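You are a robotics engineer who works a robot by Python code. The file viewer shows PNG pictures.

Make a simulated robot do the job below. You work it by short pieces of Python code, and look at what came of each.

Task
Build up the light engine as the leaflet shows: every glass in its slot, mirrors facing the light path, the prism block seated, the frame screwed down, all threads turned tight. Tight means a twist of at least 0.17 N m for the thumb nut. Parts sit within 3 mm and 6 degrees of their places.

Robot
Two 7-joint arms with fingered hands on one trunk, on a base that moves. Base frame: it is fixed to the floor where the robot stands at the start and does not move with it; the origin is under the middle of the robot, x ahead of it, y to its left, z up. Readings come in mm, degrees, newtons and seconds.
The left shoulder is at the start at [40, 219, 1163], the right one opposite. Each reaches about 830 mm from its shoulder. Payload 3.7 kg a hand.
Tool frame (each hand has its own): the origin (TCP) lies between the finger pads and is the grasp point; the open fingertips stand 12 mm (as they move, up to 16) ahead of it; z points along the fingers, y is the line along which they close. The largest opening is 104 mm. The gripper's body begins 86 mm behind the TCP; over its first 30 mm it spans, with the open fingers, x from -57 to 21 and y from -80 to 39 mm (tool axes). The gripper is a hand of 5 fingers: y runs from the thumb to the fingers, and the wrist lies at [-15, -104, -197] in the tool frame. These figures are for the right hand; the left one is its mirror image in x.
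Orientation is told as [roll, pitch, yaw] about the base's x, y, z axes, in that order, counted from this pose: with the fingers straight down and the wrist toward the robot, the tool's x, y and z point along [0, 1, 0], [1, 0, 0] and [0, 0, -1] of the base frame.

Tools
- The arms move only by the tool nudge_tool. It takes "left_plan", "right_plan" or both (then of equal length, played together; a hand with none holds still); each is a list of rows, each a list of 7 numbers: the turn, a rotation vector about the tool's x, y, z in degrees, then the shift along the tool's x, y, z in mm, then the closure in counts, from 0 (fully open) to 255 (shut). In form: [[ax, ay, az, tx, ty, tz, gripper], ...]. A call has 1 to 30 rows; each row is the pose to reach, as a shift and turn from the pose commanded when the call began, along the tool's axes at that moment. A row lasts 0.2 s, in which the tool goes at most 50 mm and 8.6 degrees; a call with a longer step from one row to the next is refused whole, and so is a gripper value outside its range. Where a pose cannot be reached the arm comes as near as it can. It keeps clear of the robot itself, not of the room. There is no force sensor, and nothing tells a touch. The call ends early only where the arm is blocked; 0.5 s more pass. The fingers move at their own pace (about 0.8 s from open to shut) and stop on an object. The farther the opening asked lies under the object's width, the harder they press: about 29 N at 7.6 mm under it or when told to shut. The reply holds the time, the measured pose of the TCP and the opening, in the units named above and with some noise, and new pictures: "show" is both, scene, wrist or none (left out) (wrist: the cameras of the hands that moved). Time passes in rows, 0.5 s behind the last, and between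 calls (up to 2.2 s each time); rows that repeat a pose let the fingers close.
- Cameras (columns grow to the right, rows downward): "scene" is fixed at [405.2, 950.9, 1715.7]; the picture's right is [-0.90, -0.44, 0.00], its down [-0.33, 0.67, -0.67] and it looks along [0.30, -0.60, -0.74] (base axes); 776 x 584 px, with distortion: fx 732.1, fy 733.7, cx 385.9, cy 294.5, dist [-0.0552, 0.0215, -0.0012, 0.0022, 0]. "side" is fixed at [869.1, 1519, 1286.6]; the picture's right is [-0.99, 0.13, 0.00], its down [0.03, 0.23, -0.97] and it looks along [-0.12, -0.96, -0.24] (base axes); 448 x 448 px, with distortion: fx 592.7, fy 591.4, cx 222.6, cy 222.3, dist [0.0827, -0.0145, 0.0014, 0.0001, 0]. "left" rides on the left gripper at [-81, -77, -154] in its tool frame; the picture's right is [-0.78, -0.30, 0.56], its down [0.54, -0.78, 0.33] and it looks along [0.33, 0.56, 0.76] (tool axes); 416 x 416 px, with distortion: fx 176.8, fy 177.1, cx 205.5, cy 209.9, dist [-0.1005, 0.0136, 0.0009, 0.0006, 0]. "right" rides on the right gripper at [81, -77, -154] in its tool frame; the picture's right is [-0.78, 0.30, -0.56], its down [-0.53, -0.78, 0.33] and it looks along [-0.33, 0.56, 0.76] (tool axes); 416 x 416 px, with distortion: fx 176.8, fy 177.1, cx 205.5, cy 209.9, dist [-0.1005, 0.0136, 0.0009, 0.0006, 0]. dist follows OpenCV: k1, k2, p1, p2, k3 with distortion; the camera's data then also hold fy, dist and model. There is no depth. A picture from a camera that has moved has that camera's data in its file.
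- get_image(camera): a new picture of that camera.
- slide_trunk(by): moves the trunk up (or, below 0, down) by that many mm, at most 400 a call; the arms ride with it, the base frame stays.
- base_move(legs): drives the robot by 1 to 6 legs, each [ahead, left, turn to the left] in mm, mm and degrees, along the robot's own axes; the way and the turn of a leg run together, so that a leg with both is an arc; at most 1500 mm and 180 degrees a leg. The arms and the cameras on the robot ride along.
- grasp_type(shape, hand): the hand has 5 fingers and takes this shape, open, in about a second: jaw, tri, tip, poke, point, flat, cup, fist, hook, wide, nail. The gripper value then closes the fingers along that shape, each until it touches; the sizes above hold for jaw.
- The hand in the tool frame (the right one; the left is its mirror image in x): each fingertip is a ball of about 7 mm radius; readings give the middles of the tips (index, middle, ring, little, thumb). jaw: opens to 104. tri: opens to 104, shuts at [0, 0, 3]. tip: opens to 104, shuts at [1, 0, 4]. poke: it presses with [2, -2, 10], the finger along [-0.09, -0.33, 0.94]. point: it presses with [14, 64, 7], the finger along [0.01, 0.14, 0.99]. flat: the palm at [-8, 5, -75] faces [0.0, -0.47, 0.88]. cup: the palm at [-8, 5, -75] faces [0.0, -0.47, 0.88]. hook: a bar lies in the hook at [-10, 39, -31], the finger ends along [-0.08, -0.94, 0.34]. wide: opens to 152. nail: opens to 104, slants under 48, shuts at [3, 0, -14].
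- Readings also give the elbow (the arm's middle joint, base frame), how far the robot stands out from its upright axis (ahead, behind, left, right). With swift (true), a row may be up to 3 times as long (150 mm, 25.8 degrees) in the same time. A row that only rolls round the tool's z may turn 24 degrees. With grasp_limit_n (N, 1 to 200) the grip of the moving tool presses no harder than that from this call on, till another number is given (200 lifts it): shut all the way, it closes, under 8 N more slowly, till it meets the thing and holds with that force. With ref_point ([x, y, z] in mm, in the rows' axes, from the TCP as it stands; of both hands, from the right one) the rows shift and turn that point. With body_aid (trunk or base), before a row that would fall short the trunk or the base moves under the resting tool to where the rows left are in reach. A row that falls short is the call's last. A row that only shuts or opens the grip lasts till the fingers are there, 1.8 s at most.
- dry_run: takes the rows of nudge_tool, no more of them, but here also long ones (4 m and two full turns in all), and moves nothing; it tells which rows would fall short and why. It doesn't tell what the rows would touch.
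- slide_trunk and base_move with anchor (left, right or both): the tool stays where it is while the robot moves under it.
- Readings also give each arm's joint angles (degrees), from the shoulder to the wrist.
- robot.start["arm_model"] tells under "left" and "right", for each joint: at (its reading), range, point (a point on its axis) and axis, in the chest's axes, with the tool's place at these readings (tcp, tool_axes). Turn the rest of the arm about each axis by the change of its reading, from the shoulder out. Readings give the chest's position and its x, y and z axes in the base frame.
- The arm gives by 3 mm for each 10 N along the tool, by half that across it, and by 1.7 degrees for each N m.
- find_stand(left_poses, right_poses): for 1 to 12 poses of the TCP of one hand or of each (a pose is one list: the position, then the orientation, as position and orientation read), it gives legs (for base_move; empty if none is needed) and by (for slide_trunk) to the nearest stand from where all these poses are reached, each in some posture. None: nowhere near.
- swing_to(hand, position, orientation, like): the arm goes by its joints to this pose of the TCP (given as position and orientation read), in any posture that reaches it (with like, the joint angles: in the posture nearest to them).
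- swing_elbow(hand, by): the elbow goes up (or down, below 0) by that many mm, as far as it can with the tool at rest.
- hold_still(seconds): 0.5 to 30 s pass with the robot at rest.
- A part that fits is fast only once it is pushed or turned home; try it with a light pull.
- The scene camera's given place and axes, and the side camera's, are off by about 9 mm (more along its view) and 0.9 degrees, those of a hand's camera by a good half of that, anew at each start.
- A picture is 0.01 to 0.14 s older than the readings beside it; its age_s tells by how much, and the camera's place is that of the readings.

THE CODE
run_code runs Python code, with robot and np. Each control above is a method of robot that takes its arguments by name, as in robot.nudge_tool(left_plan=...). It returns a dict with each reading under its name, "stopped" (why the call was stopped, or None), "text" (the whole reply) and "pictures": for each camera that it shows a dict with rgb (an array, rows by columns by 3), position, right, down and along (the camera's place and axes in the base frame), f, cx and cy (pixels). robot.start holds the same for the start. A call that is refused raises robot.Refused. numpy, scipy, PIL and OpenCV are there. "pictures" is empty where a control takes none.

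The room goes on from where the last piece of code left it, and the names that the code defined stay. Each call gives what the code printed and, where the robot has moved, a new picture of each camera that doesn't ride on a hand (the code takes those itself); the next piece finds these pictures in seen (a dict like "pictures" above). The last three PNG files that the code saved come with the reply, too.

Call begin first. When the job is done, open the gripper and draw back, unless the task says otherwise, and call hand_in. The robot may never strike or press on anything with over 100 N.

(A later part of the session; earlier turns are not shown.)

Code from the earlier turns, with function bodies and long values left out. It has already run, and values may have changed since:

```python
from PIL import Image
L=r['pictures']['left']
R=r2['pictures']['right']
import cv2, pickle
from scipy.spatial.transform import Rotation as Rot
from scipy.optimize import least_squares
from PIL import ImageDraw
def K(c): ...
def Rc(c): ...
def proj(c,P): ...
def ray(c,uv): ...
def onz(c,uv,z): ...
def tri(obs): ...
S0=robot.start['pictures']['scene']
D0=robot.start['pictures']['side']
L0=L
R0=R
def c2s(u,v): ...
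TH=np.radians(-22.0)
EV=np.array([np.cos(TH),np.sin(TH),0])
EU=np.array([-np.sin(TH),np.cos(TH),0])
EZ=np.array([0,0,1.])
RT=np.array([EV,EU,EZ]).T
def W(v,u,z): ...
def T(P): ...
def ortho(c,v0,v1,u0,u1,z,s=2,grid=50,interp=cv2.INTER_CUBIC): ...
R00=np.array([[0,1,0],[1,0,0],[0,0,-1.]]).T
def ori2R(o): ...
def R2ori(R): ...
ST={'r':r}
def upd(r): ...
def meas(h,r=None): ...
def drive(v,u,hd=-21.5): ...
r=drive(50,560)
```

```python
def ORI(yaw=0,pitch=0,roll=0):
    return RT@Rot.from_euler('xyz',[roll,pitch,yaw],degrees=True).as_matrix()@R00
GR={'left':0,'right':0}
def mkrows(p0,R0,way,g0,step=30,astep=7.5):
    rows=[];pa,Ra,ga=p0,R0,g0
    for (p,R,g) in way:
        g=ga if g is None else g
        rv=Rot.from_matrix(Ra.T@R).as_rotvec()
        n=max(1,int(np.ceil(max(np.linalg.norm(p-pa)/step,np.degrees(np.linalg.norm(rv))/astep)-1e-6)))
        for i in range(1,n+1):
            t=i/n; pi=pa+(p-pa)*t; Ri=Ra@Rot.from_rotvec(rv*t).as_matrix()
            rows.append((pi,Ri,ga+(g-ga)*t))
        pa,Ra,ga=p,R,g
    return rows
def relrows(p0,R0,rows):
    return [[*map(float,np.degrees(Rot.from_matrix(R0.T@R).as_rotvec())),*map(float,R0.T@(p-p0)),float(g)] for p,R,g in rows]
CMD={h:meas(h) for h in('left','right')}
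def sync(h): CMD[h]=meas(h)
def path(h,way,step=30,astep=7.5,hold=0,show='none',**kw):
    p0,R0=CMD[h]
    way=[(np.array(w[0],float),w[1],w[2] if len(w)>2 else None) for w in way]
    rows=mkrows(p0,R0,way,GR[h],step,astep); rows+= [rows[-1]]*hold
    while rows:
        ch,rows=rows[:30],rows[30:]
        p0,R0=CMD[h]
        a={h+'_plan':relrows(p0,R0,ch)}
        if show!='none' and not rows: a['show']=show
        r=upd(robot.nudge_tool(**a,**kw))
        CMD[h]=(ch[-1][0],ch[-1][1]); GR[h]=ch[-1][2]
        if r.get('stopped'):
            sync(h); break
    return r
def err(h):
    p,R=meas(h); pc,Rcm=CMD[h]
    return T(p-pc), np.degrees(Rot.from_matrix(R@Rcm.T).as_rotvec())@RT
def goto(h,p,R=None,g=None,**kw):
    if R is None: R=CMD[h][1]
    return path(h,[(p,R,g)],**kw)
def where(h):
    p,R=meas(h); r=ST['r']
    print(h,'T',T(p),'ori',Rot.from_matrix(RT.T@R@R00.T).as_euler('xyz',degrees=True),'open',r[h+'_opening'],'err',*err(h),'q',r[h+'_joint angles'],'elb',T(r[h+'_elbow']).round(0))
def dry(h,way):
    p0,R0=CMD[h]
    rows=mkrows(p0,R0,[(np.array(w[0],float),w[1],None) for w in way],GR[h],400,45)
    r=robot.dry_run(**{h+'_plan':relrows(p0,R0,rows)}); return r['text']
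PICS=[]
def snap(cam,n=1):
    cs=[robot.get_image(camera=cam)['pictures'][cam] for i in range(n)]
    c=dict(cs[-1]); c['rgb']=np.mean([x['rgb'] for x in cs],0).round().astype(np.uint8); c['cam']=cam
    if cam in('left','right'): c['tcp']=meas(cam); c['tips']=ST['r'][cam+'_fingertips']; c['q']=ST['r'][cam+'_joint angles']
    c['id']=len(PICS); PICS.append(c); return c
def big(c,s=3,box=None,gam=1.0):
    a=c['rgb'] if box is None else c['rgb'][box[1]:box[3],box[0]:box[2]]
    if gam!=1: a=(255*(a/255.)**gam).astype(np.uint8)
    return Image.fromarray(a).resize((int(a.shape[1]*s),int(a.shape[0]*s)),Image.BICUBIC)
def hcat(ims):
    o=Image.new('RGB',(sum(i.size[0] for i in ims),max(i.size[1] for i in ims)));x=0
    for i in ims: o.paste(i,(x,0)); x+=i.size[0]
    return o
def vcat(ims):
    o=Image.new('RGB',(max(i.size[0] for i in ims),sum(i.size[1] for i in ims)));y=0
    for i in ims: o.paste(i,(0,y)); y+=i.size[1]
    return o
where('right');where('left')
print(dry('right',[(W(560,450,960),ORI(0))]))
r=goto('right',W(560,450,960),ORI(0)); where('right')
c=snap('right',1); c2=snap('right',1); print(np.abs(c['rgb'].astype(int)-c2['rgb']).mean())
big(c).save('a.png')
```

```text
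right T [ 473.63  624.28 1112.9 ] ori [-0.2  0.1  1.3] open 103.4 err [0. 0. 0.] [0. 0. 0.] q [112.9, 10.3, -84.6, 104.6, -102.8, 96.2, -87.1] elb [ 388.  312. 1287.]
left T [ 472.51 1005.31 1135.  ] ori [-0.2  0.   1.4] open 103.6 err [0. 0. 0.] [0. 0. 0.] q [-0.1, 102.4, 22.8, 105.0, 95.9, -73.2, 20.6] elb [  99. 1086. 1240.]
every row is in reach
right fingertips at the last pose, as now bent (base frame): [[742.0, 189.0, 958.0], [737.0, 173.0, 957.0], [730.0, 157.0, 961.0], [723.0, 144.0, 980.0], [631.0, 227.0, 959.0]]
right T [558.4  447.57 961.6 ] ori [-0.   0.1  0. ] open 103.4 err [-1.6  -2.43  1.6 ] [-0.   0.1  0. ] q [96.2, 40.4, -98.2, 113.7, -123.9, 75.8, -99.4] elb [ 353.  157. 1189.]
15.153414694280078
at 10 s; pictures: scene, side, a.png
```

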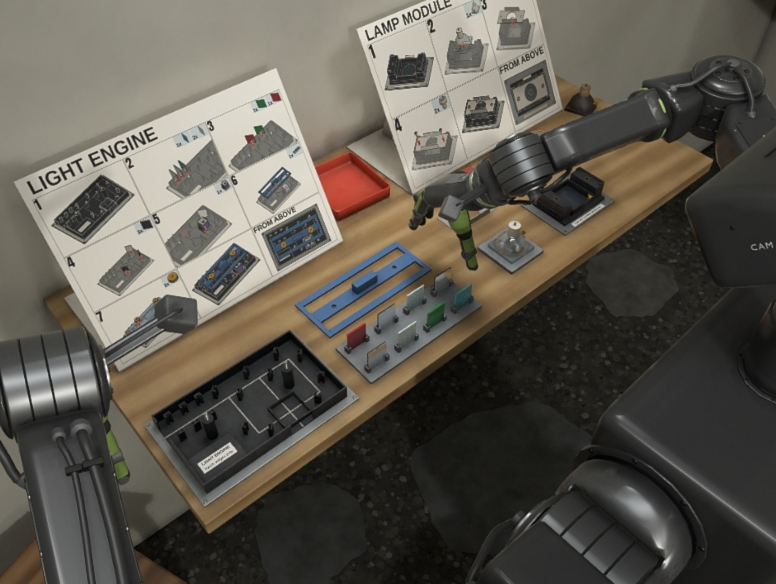

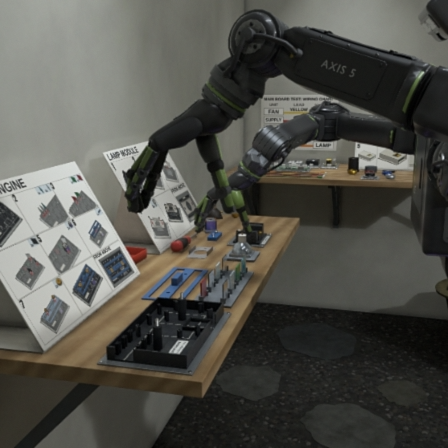

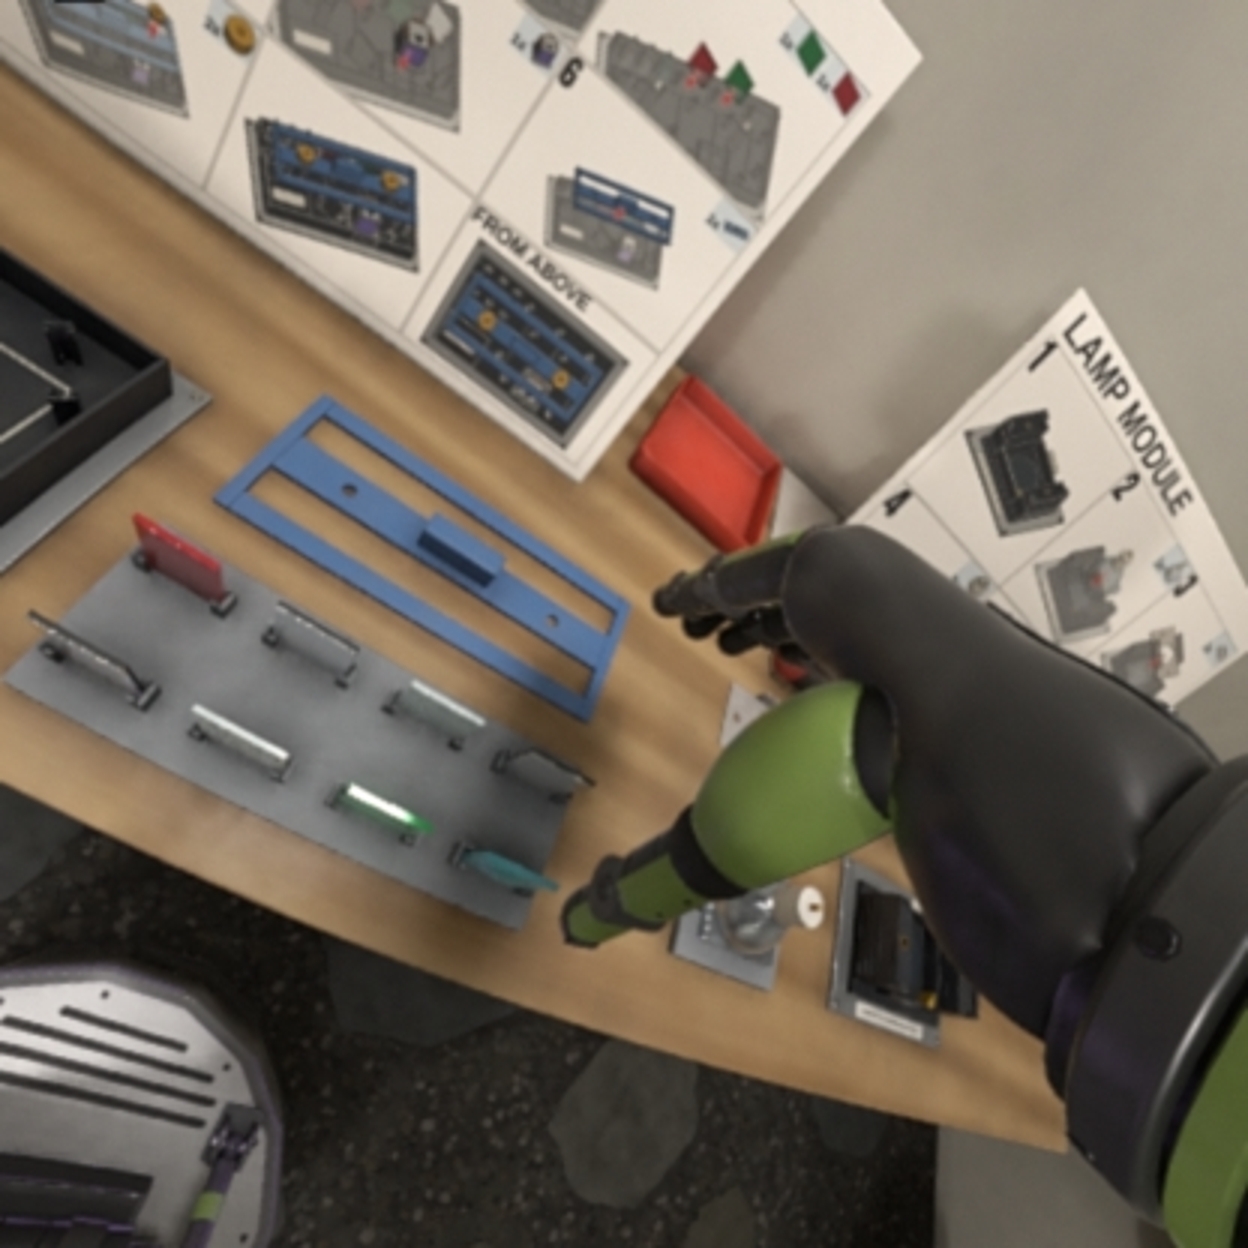

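```python
for i in range(3):
    upd(robot.hold_still(seconds=0.5)); where('right')
a=snap('right');b=snap('right');c3=snap('right')
print(np.abs(a['rgb'].astype(int)-b['rgb']).mean(),np.abs(c3['rgb'].astype(int)-b['rgb']).mean(), a['rgb'].mean(),b['rgb'].mean(),c['rgb'].mean(),c2['rgb'].mean())
print(a['position'],b['position'],c['position'],c2['position'],a['age_s'],b['age_s'])
hcat([big(x,1.3) for x in (c,c2,a,b)]).save('a.png')
print(ST['r']['chest position'],ST['r']['chest axes'])
```

```text
right T [558.57 447.42 961.7 ] ori [ 0.1  0.1 -0.1] open 103.4 err [-1.43 -2.58  1.7 ] [ 0.1  0.1 -0.1] q [96.2, 40.4, -98.2, 113.6, -123.9, 75.8, -99.4] elb [ 353.  157. 1189.]
right T [558.57 447.42 961.7 ] ori [ 0.1  0.1 -0.1] open 103.4 err [-1.43 -2.58  1.7 ] [ 0.1  0.1 -0.1] q [96.2, 40.4, -98.2, 113.6, -123.9, 75.8, -99.4] elb [ 353.  157. 1189.]
right T [558.53 447.51 961.7 ] ori [-0.1  0.   0. ] open 103.4 err [-1.47 -2.49  1.7 ] [-0.1  0.   0. ] q [96.2, 40.4, -98.2, 113.6, -123.9, 75.8, -99.4] elb [ 353.  157. 1189.]
9.30427337586292 11.096248227933925 100.92968364768245 91.62586099297337 105.69174525394477 90.5383729351578
[ 646.6  309.1 1116.2] [ 646.6  309.1 1116.2] [ 646.4  309.2 1116.1] [ 646.4  309.2 1116.1] 0.026 0.026
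[260.6, 502.3, 1163.0] [[0.9351, -0.3544, -0.0016], [0.3544, 0.9351, -0.0012], [0.0019, 0.0006, 1.0]]
at 12 s; pictures: scene, side
```

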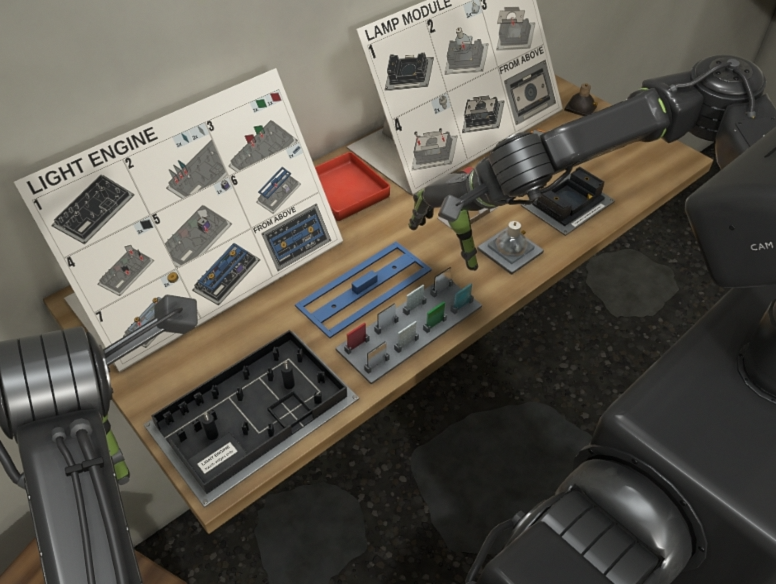

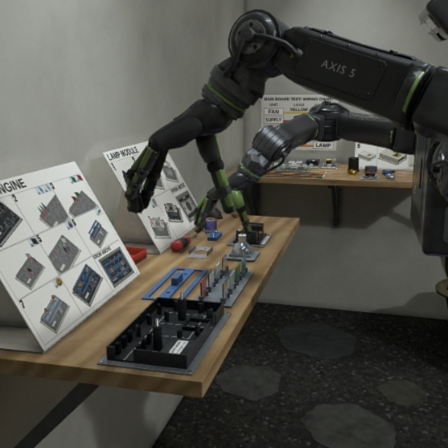

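```python
sync('right')
goto('right',W(560,480,1000),ORI(0))
for sh in('tri','nail','tip'):
    r=upd(robot.grasp_type(shape=sh,hand='right')); GR['right']=0
    print(sh,0,r['right_opening'],r['right_fingertips'])
    for g in (100,140,170,200):
        r=goto('right',CMD['right'][0],g=g,hold=2); print(sh,g,r['right_opening'],r['right_fingertips'])
r=goto('right',CMD['right'][0],g=160,hold=2);print(r['right_opening'],r['right_fingertips'])
where('right')
s=snap('side',4); w=snap('right',2); sc=snap('scene',3)
p=proj(s,meas('right')[0])[0].astype(int); q=proj(sc,meas('right')[0])[0].astype(int)
hcat([big(s,6,(p[0]-70,p[1]-100,p[0]+50,p[1]+30)),big(sc,5,(q[0]-60,q[1]-100,q[0]+120,q[1]+50))]).save('a.png'); big(w,2.5).save('b.png')
```

```text
tri 0 102.1 [[7.6, 58.4, 2.9], [-8.6, 58.8, 4.3], [-24.8, -7.0, -51.9], [-35.0, -8.3, -56.0], [-0.1, -58.7, 1.2]]
tri 100 63.3 [[8.9, 38.5, 4.3], [-9.0, 38.5, 4.1], [-24.4, -7.6, -55.1], [-35.8, -7.9, -62.1], [-0.1, -39.0, 2.8]]
tri 140 46.9 [[8.8, 29.7, 4.0], [-9.3, 30.6, 3.3], [-24.4, -7.6, -55.1], [-37.0, -8.0, -62.3], [-0.1, -32.5, 2.8]]
tri 170 31.5 [[7.8, 23.7, 4.0], [-9.0, 24.4, 4.0], [-25.0, -7.2, -56.3], [-36.3, -8.5, -62.3], [-0.1, -24.1, 3.1]]
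tri 200 22.8 [[8.3, 18.6, 4.6], [-9.4, 17.7, 3.9], [-24.8, -7.3, -56.0], [-36.3, -8.5, -62.3], [0.6, -18.6, 3.1]]
nail 0 94.0 [[1.0, 54.5, 3.2], [-8.7, -3.4, -44.6], [-24.8, -7.3, -56.0], [-36.3, -8.5, -62.3], [-0.8, -59.1, 0.6]]
nail 100 63.2 [[0.8, 36.7, -1.8], [-8.5, -4.1, -48.0], [-25.2, -7.3, -55.7], [-37.1, -8.4, -62.2], [-1.2, -37.8, -3.0]]
nail 140 46.4 [[0.6, 29.1, -14.3], [-8.8, -4.4, -47.3], [-24.9, -6.9, -55.3], [-35.8, -7.5, -61.8], [1.2, -30.7, -14.6]]
nail 170 34.5 [[2.4, 24.0, -13.8], [-8.8, -4.4, -47.3], [-24.9, -6.9, -55.3], [-36.8, -8.5, -60.4], [1.8, -24.7, -15.0]]
nail 200 22.3 [[1.6, 18.4, -14.4], [-8.8, -4.1, -48.3], [-24.9, -7.2, -55.8], [-36.4, -8.2, -62.0], [2.2, -18.7, -14.8]]
tip 0 95.1 [[0.0, 56.6, 1.9], [-8.8, -4.1, -48.3], [-24.9, -7.2, -55.8], [-36.4, -8.2, -62.0], [0.7, -58.4, 2.0]]
tip 100 64.8 [[-0.1, 38.7, 4.3], [-9.0, -4.1, -46.8], [-25.6, -7.0, -54.9], [-36.4, -8.2, -62.0], [-0.2, -39.8, 2.9]]
tip 140 46.5 [[0.2, 29.7, 3.9], [-9.0, -4.1, -46.8], [-25.6, -7.0, -54.9], [-36.4, -8.2, -62.0], [-0.3, -30.6, 3.3]]
tip 170 32.5 [[0.3, 24.4, 4.8], [-9.1, -3.1, -47.1], [-25.2, -6.1, -55.3], [-36.5, -8.3, -62.0], [0.0, -24.5, 2.6]]
tip 200 21.0 [[-0.1, 18.3, 3.8], [-9.1, -3.1, -47.1], [-25.6, -6.5, -54.7], [-36.2, -7.6, -61.9], [-0.2, -19.4, 2.6]]
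37.9 [[-0.3, 26.0, 5.0], [-9.1, -3.1, -47.1], [-25.6, -6.5, -54.7], [-36.2, -7.6, -61.9], [0.1, -27.2, 3.0]]
right T [ 560.11  478.57 1000.7 ] ori [-0.   0.1  0. ] open 37.9 err [ 0.11 -1.43  0.7 ] [-0.   0.1 -0. ] q [99.8, 35.0, -95.1, 110.9, -118.7, 80.1, -99.3] elb [ 367.  183. 1208.]
at 34 s; pictures: scene, side, a.png, b.png
```

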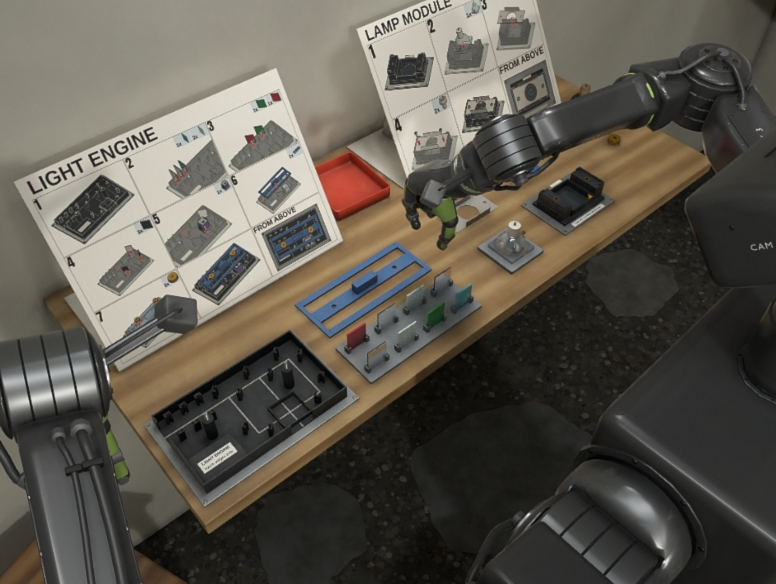

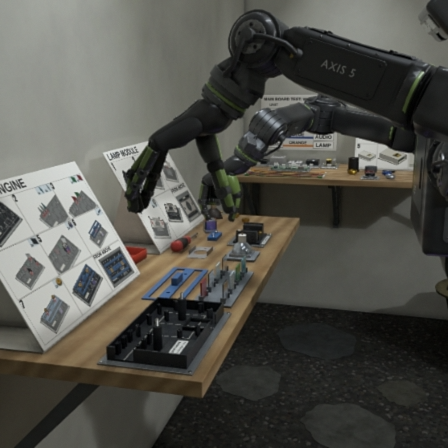

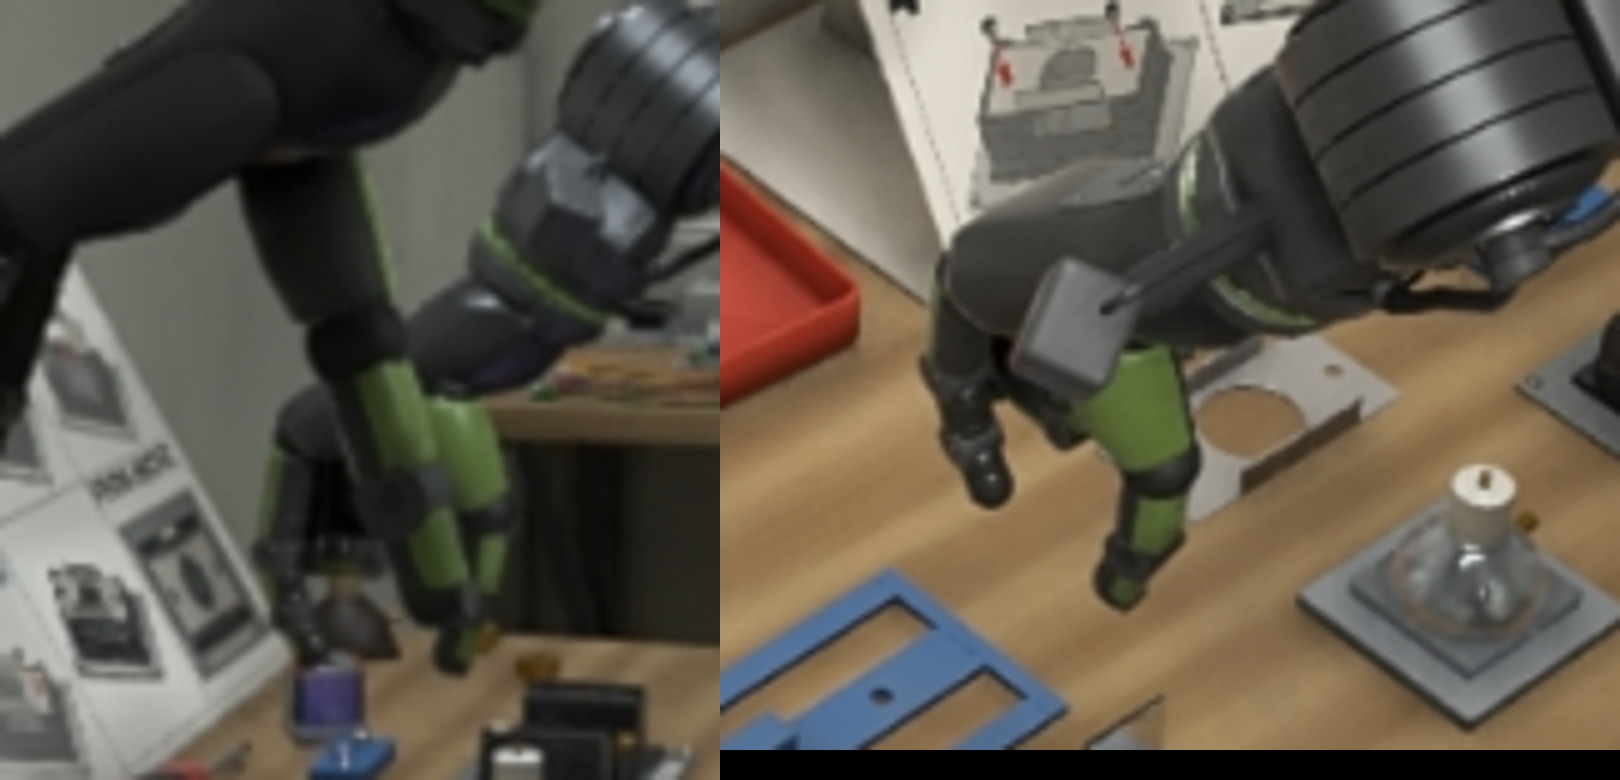

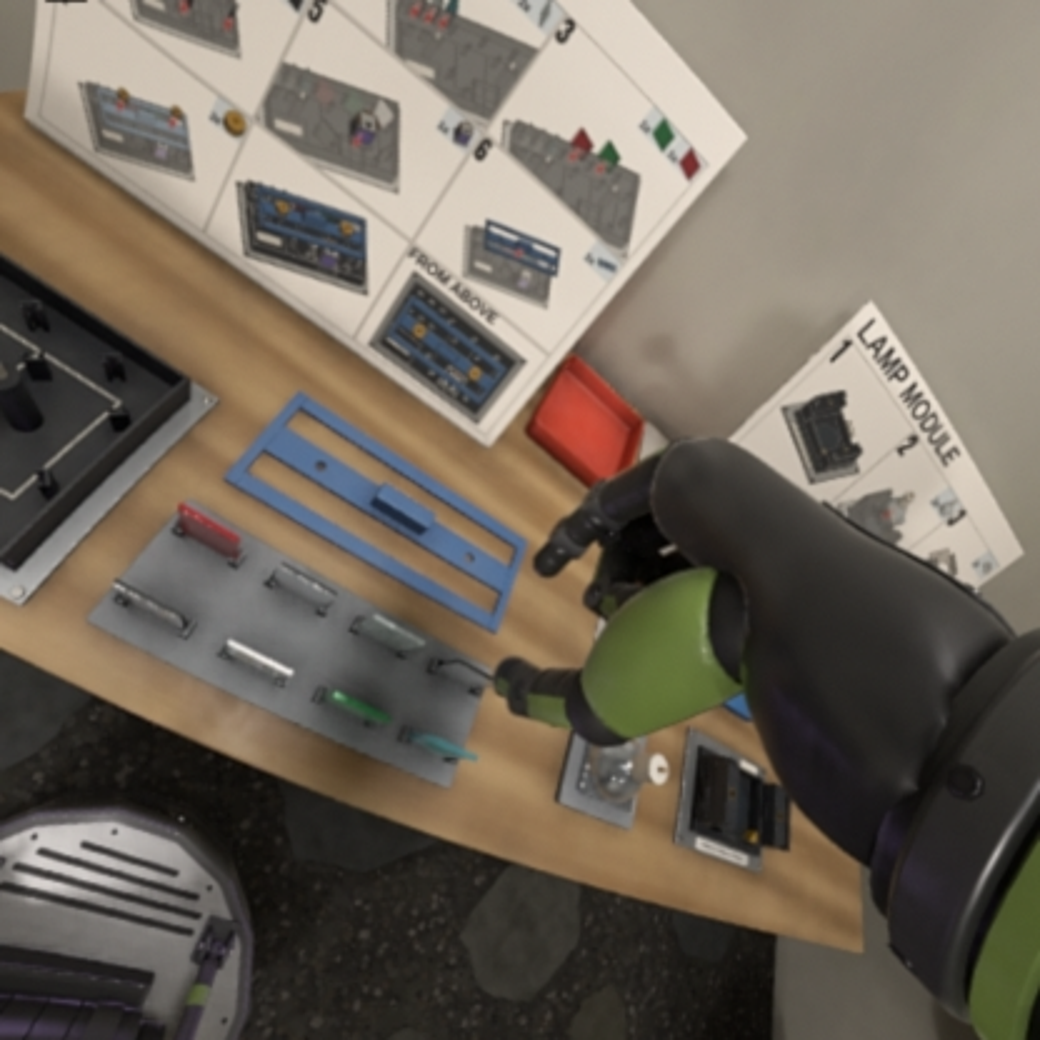

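```python
def settle(h,tol=0.4,n=3,**kw):
    # bring the measured pose onto the wanted one (free air only)
    pt,Rt=CMD[h]
    for i in range(n):
        e,a=err(h)
        if np.linalg.norm(e)<tol and np.linalg.norm(a)<0.3: break
        if np.linalg.norm(e)>15: print('far off',e,a); break
        sync(h); goto(h,pt,Rt,**kw)
def look(h,p,R,n=2,**kw):
    r=goto(h,p,R,**kw); upd(robot.hold_still(seconds=0.5))
    c=snap(h,n); print(c['id'],end=' '); where(h); return c
poses=[(W(560,580,950),ORI(0)),(W(590,690,950),ORI(0)),(W(590,660,950),ORI(-35)),(W(620,760,950),ORI(30)),(W(600,780,950),ORI(65)),(W(570,680,950),ORI(90)),(W(560,560,940),ORI(90)),(W(580,470,950),ORI(60))]
print(dry('right',poses))
```

```text
right hand would fall short: row 6, 7, 8, 9 (row 6: joint 7 at its end (1 is at the shoulder); short by 7.0 mm and 9.0 degrees; another posture of the arm reaches the last pose; with body_aid the robot looks for a place from which the rows are in reach)
right fingertips at the last pose, as now bent (base frame): [[735.0, 234.0, 946.0], [717.0, 209.0, 996.0], [724.0, 194.0, 1004.0], [730.0, 185.0, 1011.0], [693.0, 201.0, 946.0]]
at 34 s; pictures: scene, side
```

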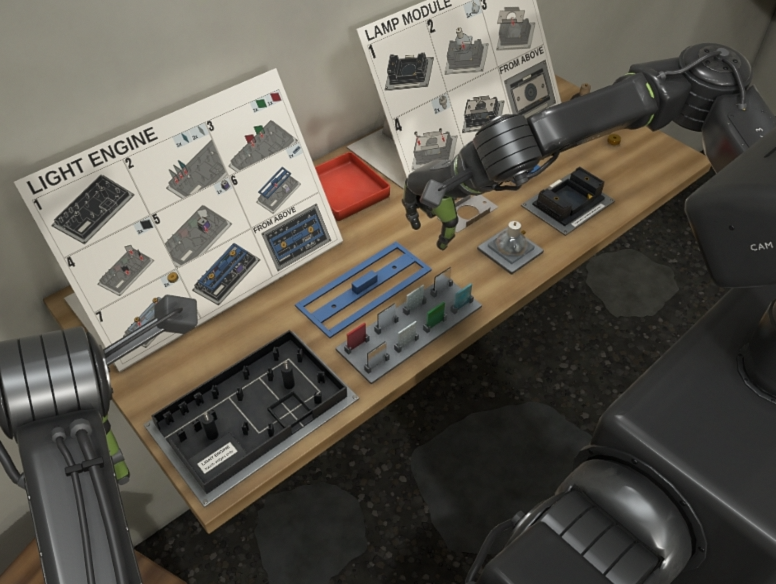

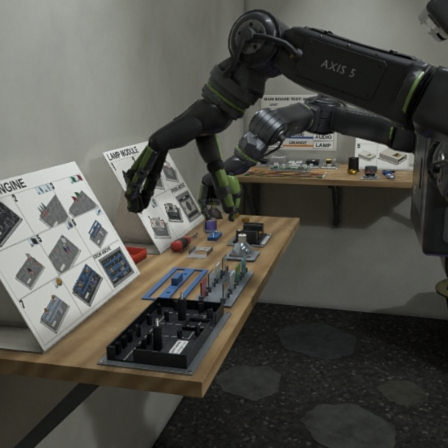

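```python
AM=robot.start['arm_model']
def fk(h,q,full=False):
    m=AM[h]; R=np.eye(3); t=np.zeros(3); pts=[]
    for i in range(7):
        a=np.array(m['axis'][i]); a=a/np.linalg.norm(a); p=np.array(m['point'][i])
        pts.append(R@p+t)
        Ri=Rot.from_rotvec(a*np.radians(q[i]-m['at'][i])).as_matrix()
        t=t+R@(p-Ri@p); R=R@Ri
    P=R@np.array(m['tcp'])+t; Rr=R@np.array(m['tool_axes']).T
    return (P,Rr,np.array(pts)) if full else (P,Rr)
def chest(r=None):
    r=r or ST['r']; return np.array(r['chest position']),np.array(r['chest axes']).T
def fkw(h,q,ch=None):
    cp,cR=ch or chest(); P,R,pts=fk(h,q,True); return cp+cR@P,cR@R,cp+pts@cR.T
for h in('left','right'):
    P,R,pts=fkw(h,ST['r'][h+'_joint angles']); print(P-meas(h)[0],np.degrees(Rot.from_matrix(R@meas(h)[1].T).as_rotvec()),pts[3]-ST['r'][h+'_elbow'])
print(np.array(ST['r']['chest axes']))
def ik(h,p,R,q0,ch=None,w=0.02):
    ch=ch or chest(); rg=np.array(AM[h]['range']); q0=np.clip(np.array(q0,float),rg[:,0]+3.01,rg[:,1]-3.01)
    def f(q):
        P,Rr,_=fkw(h,q,ch); return np.r_[P-p,300*Rot.from_matrix(Rr@R.T).as_rotvec(),w*(q-q0)]
    s=least_squares(f,q0,bounds=(rg[:,0]+3,rg[:,1]-3),max_nfev=60)
    return s.x,np.linalg.norm(s.fun[:6])
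```

```text
[-1.75  0.5   3.11] [-0.  -0.1 -0. ] [ 0.79 -1.76 -0.34]
[-1.21  0.37  0.6 ] [ 0.09 -0.06 -0.04] [ 0.04 -0.57 -0.03]
[[ 0.94 -0.35 -0.  ]
 [ 0.35  0.94 -0.  ]
 [ 0.    0.    1.  ]]
at 34 s; pictures: none, as the robot has not moved
```

```python
def chest_at(v,u,hd=0,z=1162):
    R=RT@Rot.from_euler('z',hd,degrees=True).as_matrix(); return W(v,u,z)+R@[4.6,-1.4,0],R
def scan(h,p,yaws,q0,ch):
    q=q0
    for y in yaws:
        q,e=ik(h,p,ORI(y),q,ch); P,R,pts=fkw(h,q,ch); print('  ',y,q.round(0),round(e,1),T(pts[3]).round(0))
for name,p in(('rack',W(540,520,885)),('housing',W(600,780,885))):
    for q0 in([100,35,-95,110,-118,80,-99],[100,35,-95,110,62,-80,81]):
        print(name,'right',q0); scan('right',p,[0,45,90,135],q0,chest_at(100,700)); scan('right',p,[-45,-90],q0,chest_at(100,700))
for name,p in(('rack',W(540,520,885)),('housing',W(600,780,885))):
    print(name,'left'); q0=[0,102,23,105,96,-73,20]; scan('left',p,[0,-45,-90,-135],q0,chest_at(100,560)); scan('left',p,[45,90],q0,chest_at(100,560))
```

```text
rack right [100, 35, -95, 110, -118, 80, -99]
   0 [  87.   54. -105.  128. -140.   72.  -94.] 0.0 [ 346.  233. 1148.]
   45 [  89.   62. -105.  119. -110.   41. -161.] 0.0 [ 309.  206. 1154.]
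   90 [ 114.   42. -144.  122. -118.   14. -169.] 109.6 [ 370.  272. 1247.]
   135 [ 111.   29. -144.  124. -144.   10. -169.] 228.6 [ 414.  334. 1249.]
   -45 [  87.   37. -103.  120. -128.  103.  -51.] 0.0 [ 406.  300. 1142.]
   -90 [  89.   26. -104.  102. -103.  112.  -15.] 0.0 [ 436.  354. 1154.]
rack right [100, 35, -95, 110, 62, -80, 81]
   0 [  87.   54. -105.  128.   40.  -72.   86.] 0.0 [ 346.  233. 1148.]
   45 [  89.   62. -105.  119.   70.  -41.   19.] 0.0 [ 309.  206. 1154.]
   90 [ 78.  56. -88. 100. 112. -59. -56.] 0.0 [ 334.  226. 1121.]
   135 [ 79.  41. -87.  82. 119. -88. -97.] 0.0 [ 390.  283. 1113.]
   -45 [  87.   37. -103.  120.   52. -103.  129.] 0.0 [ 406.  300. 1142.]
   -90 [  89.   26. -104.  102.   77. -112.  165.] 0.0 [ 436.  354. 1154.]
housing right [100, 35, -95, 110, -118, 80, -99]
   0 [  87.    3. -101.   89. -131.   79.  -86.] 0.0 [ 460.  480. 1141.]
   45 [  87.   14. -102.   91. -118.   49. -136.] 0.0 [ 455.  420. 1144.]
   90 [ 111.   -1. -144.   79. -161.  -25.  -95.] 34.2 [ 445.  493. 1260.]
   135 [ 108.   -5. -144.   66. -161.  -55. -124.] 101.5 [ 448.  518. 1242.]
   -45 [  85.  -12. -100.   68. -121.  102.  -55.] 0.0 [ 448.  562. 1133.]
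   -90 [  84.  -20.  -99.   45. -105.  112.  -27.] 23.8 [ 433.  604. 1131.]
housing right [100, 35, -95, 110, 62, -80, 81]
   0 [  87.    3. -101.   89.   49.  -79.   95.] 0.0 [ 460.  480. 1141.]
   45 [  87.   14. -102.   91.   62.  -49.   45.] 0.0 [ 455.  420. 1144.]
   90 [ 75.  11. -81.  72.  95. -60. -37.] 0.0 [ 448.  434. 1084.]
   135 [ 77.  -9. -75.  32. 106. -92. -96.] 0.0 [ 447.  545. 1099.]
   -45 [  85.  -12. -100.   68.   59. -102.  125.] 0.0 [ 448.  562. 1134.]
   -90 [  84.  -20.  -99.   45.   75. -112.  153.] 23.8 [ 433.  604. 1131.]
rack left
   0 [-63. 144.  54. 130.  52. -53. 108.] 142.1 [ 385.  948. 1274.]
   -45 [-63. 144.  49. 124.  52. -27.  68.] 103.3 [ 385.  949. 1273.]
   -90 [-63. 144.  48. 116. 130. -19. -45.] 109.6 [ 385.  949. 1272.]
   -135 [-63. 144.  51. 110. 149. -43. -97.] 155.2 [ 385.  949. 1273.]
   45 [-63. 144.  59. 129.  70. -71. 137.] 195.2 [ 385.  948. 1276.]
   90 [-63. 144.  61. 123.  94. -79. 169.] 233.5 [ 385.  947. 1276.]
housing left
   0 [-63. 136.  38. 115.  47. -44.  93.] 0.0 [ 360.  988. 1257.]
   -45 [-63. 130.  36. 103. 110. -18. -10.] 0.1 [ 341. 1009. 1247.]
   -90 [-63. 139.  33.  88. 161. -45. -92.] 23.9 [ 369.  976. 1261.]
   -135 [ -63.  144.   32.   82.  159.  -68. -127.] 61.9 [ 385.  953. 1268.]
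   45 [-63. 144.  41. 114.  63. -69. 128.] 28.5 [ 385.  951. 1271.]
   90 [-63. 144.  46. 107.  86. -83. 153.] 77.0 [ 385.  950. 1272.]
at 34 s; pictures: none, as the robot has not moved
```

```python
sync('right')
goto('right',W(420,380,1100),ORI(30)); where('right')
q,e=ik('right',W(420,380,1100),ORI(60),[80,50,-85,110,80,-50,0]); print(q,e)
def swing(h,p,R,like):
    r=upd(robot.swing_to(hand=h,position=[float(x) for x in p],orientation=[float(x) for x in R2ori(R)],like=[float(x) for x in like])); sync(h); where(h); return r
try:
    swing('right',W(420,380,1100),ORI(60),q)
except robot.Refused as e: print(e)
for q0 in([80,50,85,110,-80,-50,0],[80,50,85,110,-80,50,0],[80,50,85,110,80,50,0],[80,50,85,110,80,-50,0]):
    print(q0); scan('left',W(540,700,885),[0,-45,-90,-135],q0,chest_at(100,560))
```

```text
right T [ 420.21  382.25 1098.  ] ori [ 0.2  0.  30.2] open 37.9 err [ 0.21  2.25 -2.  ] [0.17 0.1  0.2 ] q [112.7, 68.9, -82.8, 134.1, -87.3, 75.2, -139.6] elb [ 225.   55. 1214.]
[ 98.11  68.76 -70.05 124.23 108.36 -73.74   0.69] 0.004725027998134687
right T [ 420.92  380.48 1102.  ] ori [-0.  -0.1 60. ] open 37.9 err [0. 0. 0.] [0. 0. 0.] q [95.8, 69.4, -67.5, 124.8, 108.2, -74.0, 0.5] elb [ 229.   56. 1185.]
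[80, 50, 85, 110, -80, -50, 0]
   0 [ 119.  -20.  144.  123.  -53.  -63. -117.] 123.9 [ 416.  677. 1294.]
   -45 [ 117.  -20.  144.  112.  -70.  -73. -139.] 66.6 [ 420.  677. 1285.]
   -90 [ 113.  -20.  144.   95.  -94.  -82. -153.] 34.1 [ 426.  678. 1269.]
   -135 [ 107.  -20.  144.   72. -118.  -93. -169.] 32.9 [ 436.  678. 1237.]
[80, 50, 85, 110, -80, 50, 0]
   0 [  73.  -20.  144.  128. -161.  112.   50.] 269.7 [ 427.  678. 1059.]
   -45 [  20.   -4.    5.  119. -157.  112.  145.] 0.1 [272. 753. 874.]
   -90 [  32.   16.   -9.  101. -117.  112.  126.] 0.0 [321. 860. 914.]
   -135 [ 52.  26. -41.  82. -90. 112.  93.] 0.0 [382. 905. 998.]
[80, 50, 85, 110, 80, 50, 0]
   0 [119. -20. 144. 123. 127.  63.  63.] 123.9 [ 416.  677. 1294.]
   -45 [117. -20. 144. 112. 110.  73.  41.] 66.6 [ 420.  677. 1285.]
   -90 [113. -20. 144.  95.  86.  82.  27.] 34.1 [ 426.  678. 1269.]
   -135 [107. -20. 144.  73.  62.  93.  11.] 32.9 [ 436.  678. 1237.]
[80, 50, 85, 110, 80, -50, 0]
   0 [  22.   18.  -26.  127.   10. -105.   32.] 0.0 [275. 866. 889.]
   -45 [ 23.  25. -16. 119.  46. -93.  -8.] 0.0 [276. 906. 906.]
   -90 [  34.   24.  -18.  101.   71. -104.  -51.] 0.0 [322. 899. 931.]
   -135 [  52.   26.  -41.   82.   90. -112.  -87.] 0.0 [382. 905. 998.]
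at 41 s; pictures: scene, side
```

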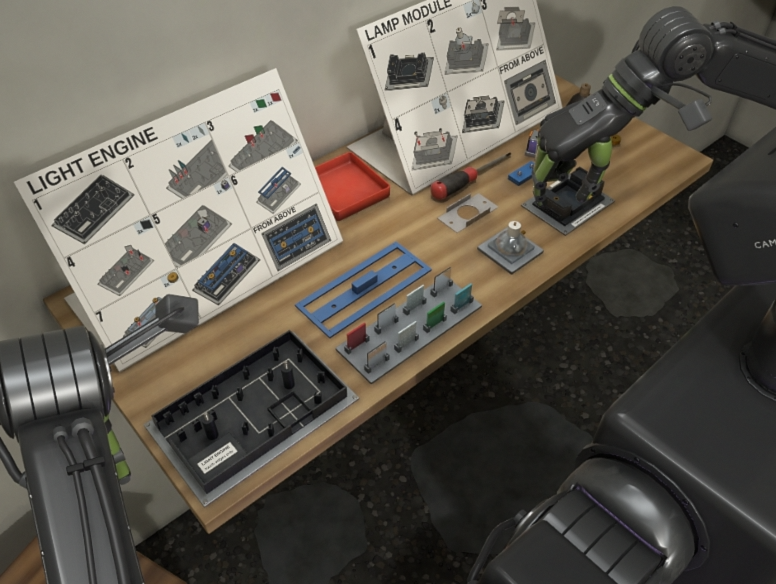

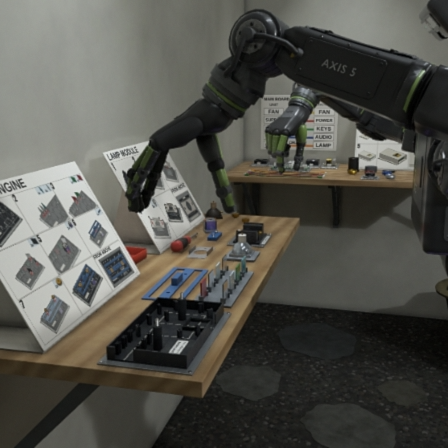

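```python
pL=W(420,950,1130)
q,e=ik('left',pL,ORI(-30),[80,70,-70,115,90,-70,20]); print(q,e)
try: swing('left',pL,ORI(-30),q)
except robot.Refused as e: print(e)
upd(robot.grasp_type(shape='tip',hand='left')); GR['left']=0
goto('left',CMD['left'][0],g=160,hold=3)
print(dry('right',poses))
```

```text
[ 91.21  89.66 -58.73 110.74 106.86 -83.34  -5.78] 0.005029193045550377
left T [ 420.04  949.38 1129.5 ] ori [  0.1  -0.2 -29.7] open 103.7 err [0. 0. 0.] [0. 0. 0.] q [50.2, 88.9, -16.7, 111.1, 106.0, -84.2, -4.9] elb [ 101. 1098. 1176.]
every row is in reach
right fingertips at the last pose, as now bent (base frame): [[733.0, 234.0, 944.0], [716.0, 209.0, 995.0], [723.0, 194.0, 1003.0], [729.0, 185.0, 1010.0], [691.0, 202.0, 945.0]]
at 48 s; pictures: scene, side
```

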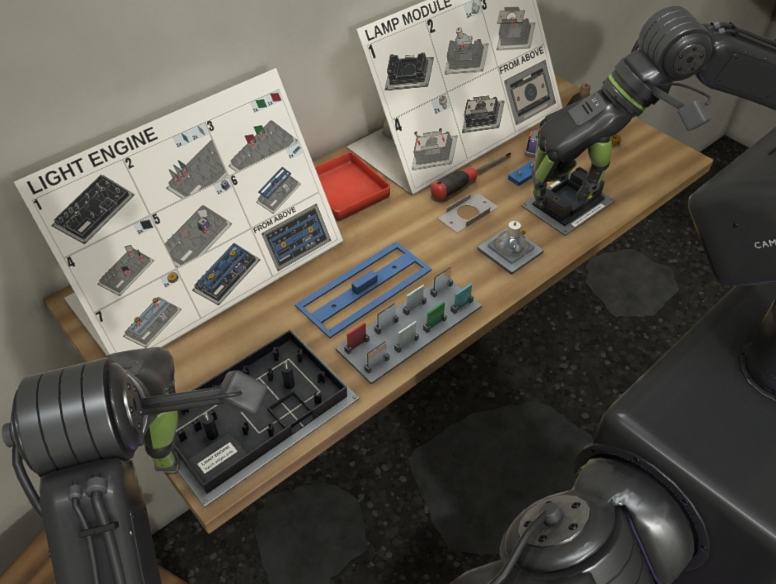

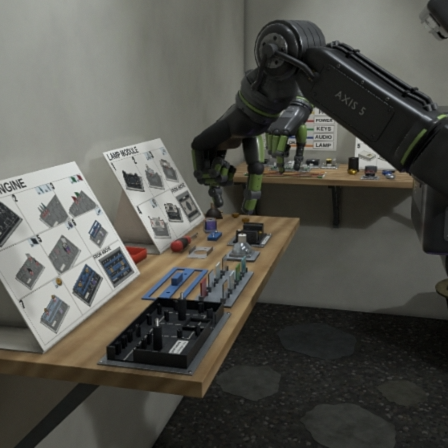

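```python
goto('left',W(300,1130,1020),ORI(10)); where('left')
goto('right',W(540,520,1000),ORI(20))
SV=[look('right',p,R) for p,R in poses]
vcat([hcat([big(c,1.15,gam=.8) for c in SV[:4]]),hcat([big(c,1.15,gam=.8) for c in SV[4:]])]).save('a.png')
big(SV[1],3,gam=.7).save('b.png'); big(SV[4],3,gam=.7).save('c.png')
```

```text
left T [ 302.11 1130.49 1021.1 ] ori [0.  0.3 9.6] open 39.0 err [2.11 0.49 1.1 ] [-0.05  0.3  -0.4 ] q [58.4, 129.8, -68.5, 113.3, 112.0, -42.6, -8.7] elb [ -75. 1029. 1270.]
8 right T [558.72 579.17 947.3 ] ori [-0.2  0.2  0. ] open 37.9 err [-1.28 -0.83 -2.7 ] [-0.2  0.2  0. ] q [84.7, 17.4, -87.4, 100.7, 48.7, -88.1, 84.2] elb [ 407.  274. 1138.]
9 right T [588.9  690.27 945.3 ] ori [-0.2  0.3  0.1] open 37.8 err [-1.1   0.27 -4.7 ] [-0.2  0.3  0.1] q [85.6, -3.6, -87.8, 74.5, 48.9, -84.5, 80.5] elb [ 410.  391. 1141.]
10 right T [587.99 658.62 947.  ] ori [ -0.1   0.  -35.2] open 37.8 err [-2.01 -1.38 -3.  ] [-0.08  0.06 -0.2 ] q [86.9, -10.2, -89.1, 64.5, 51.5, -102.4, 107.1] elb [ 404.  425. 1147.]
11 right T [619.49 758.71 948.2 ] ori [-0.3 -0.2 30.1] open 37.8 err [-0.51 -1.29 -1.8 ] [-0.16 -0.32  0.1 ] q [85.3, -11.3, -85.8, 54.3, 59.1, -62.4, 42.2] elb [ 401.  431. 1142.]
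12 right T [598.62 778.32 945.2 ] ori [ 0.1 -0.1 65.1] open 37.8 err [-1.38 -1.68 -4.8 ] [0.13 0.05 0.1 ] q [84.3, -12.0, -83.2, 46.0, 85.1, -54.8, -7.6] elb [ 398.  434. 1138.]
13 right T [570.19 676.78 946.5 ] ori [ 0.1  0.3 89.8] open 37.8 err [ 0.19 -3.22 -3.5 ] [-0.3  0.1 -0.2] q [83.2, 6.1, -81.2, 63.8, 101.1, -63.3, -35.9] elb [ 415.  337. 1126.]
14 right T [559.26 557.82 937.7 ] ori [ 0.1  0.3 89.8] open 37.8 err [-0.74 -2.18 -2.3 ] [-0.3  0.1 -0.2] q [79.1, 26.0, -78.6, 80.8, 101.7, -65.2, -39.3] elb [ 389.  227. 1115.]
15 right T [579.03 468.31 947.8 ] ori [ 0.   0.3 60. ] open 37.8 err [-0.97 -1.69 -2.2 ] [-0.26  0.15  0.  ] q [82.1, 42.1, -81.7, 94.4, 89.3, -56.9, -8.2] elb [ 346.  147. 1131.]
at 68 s; pictures: scene, side, a.png, b.png, c.png
```

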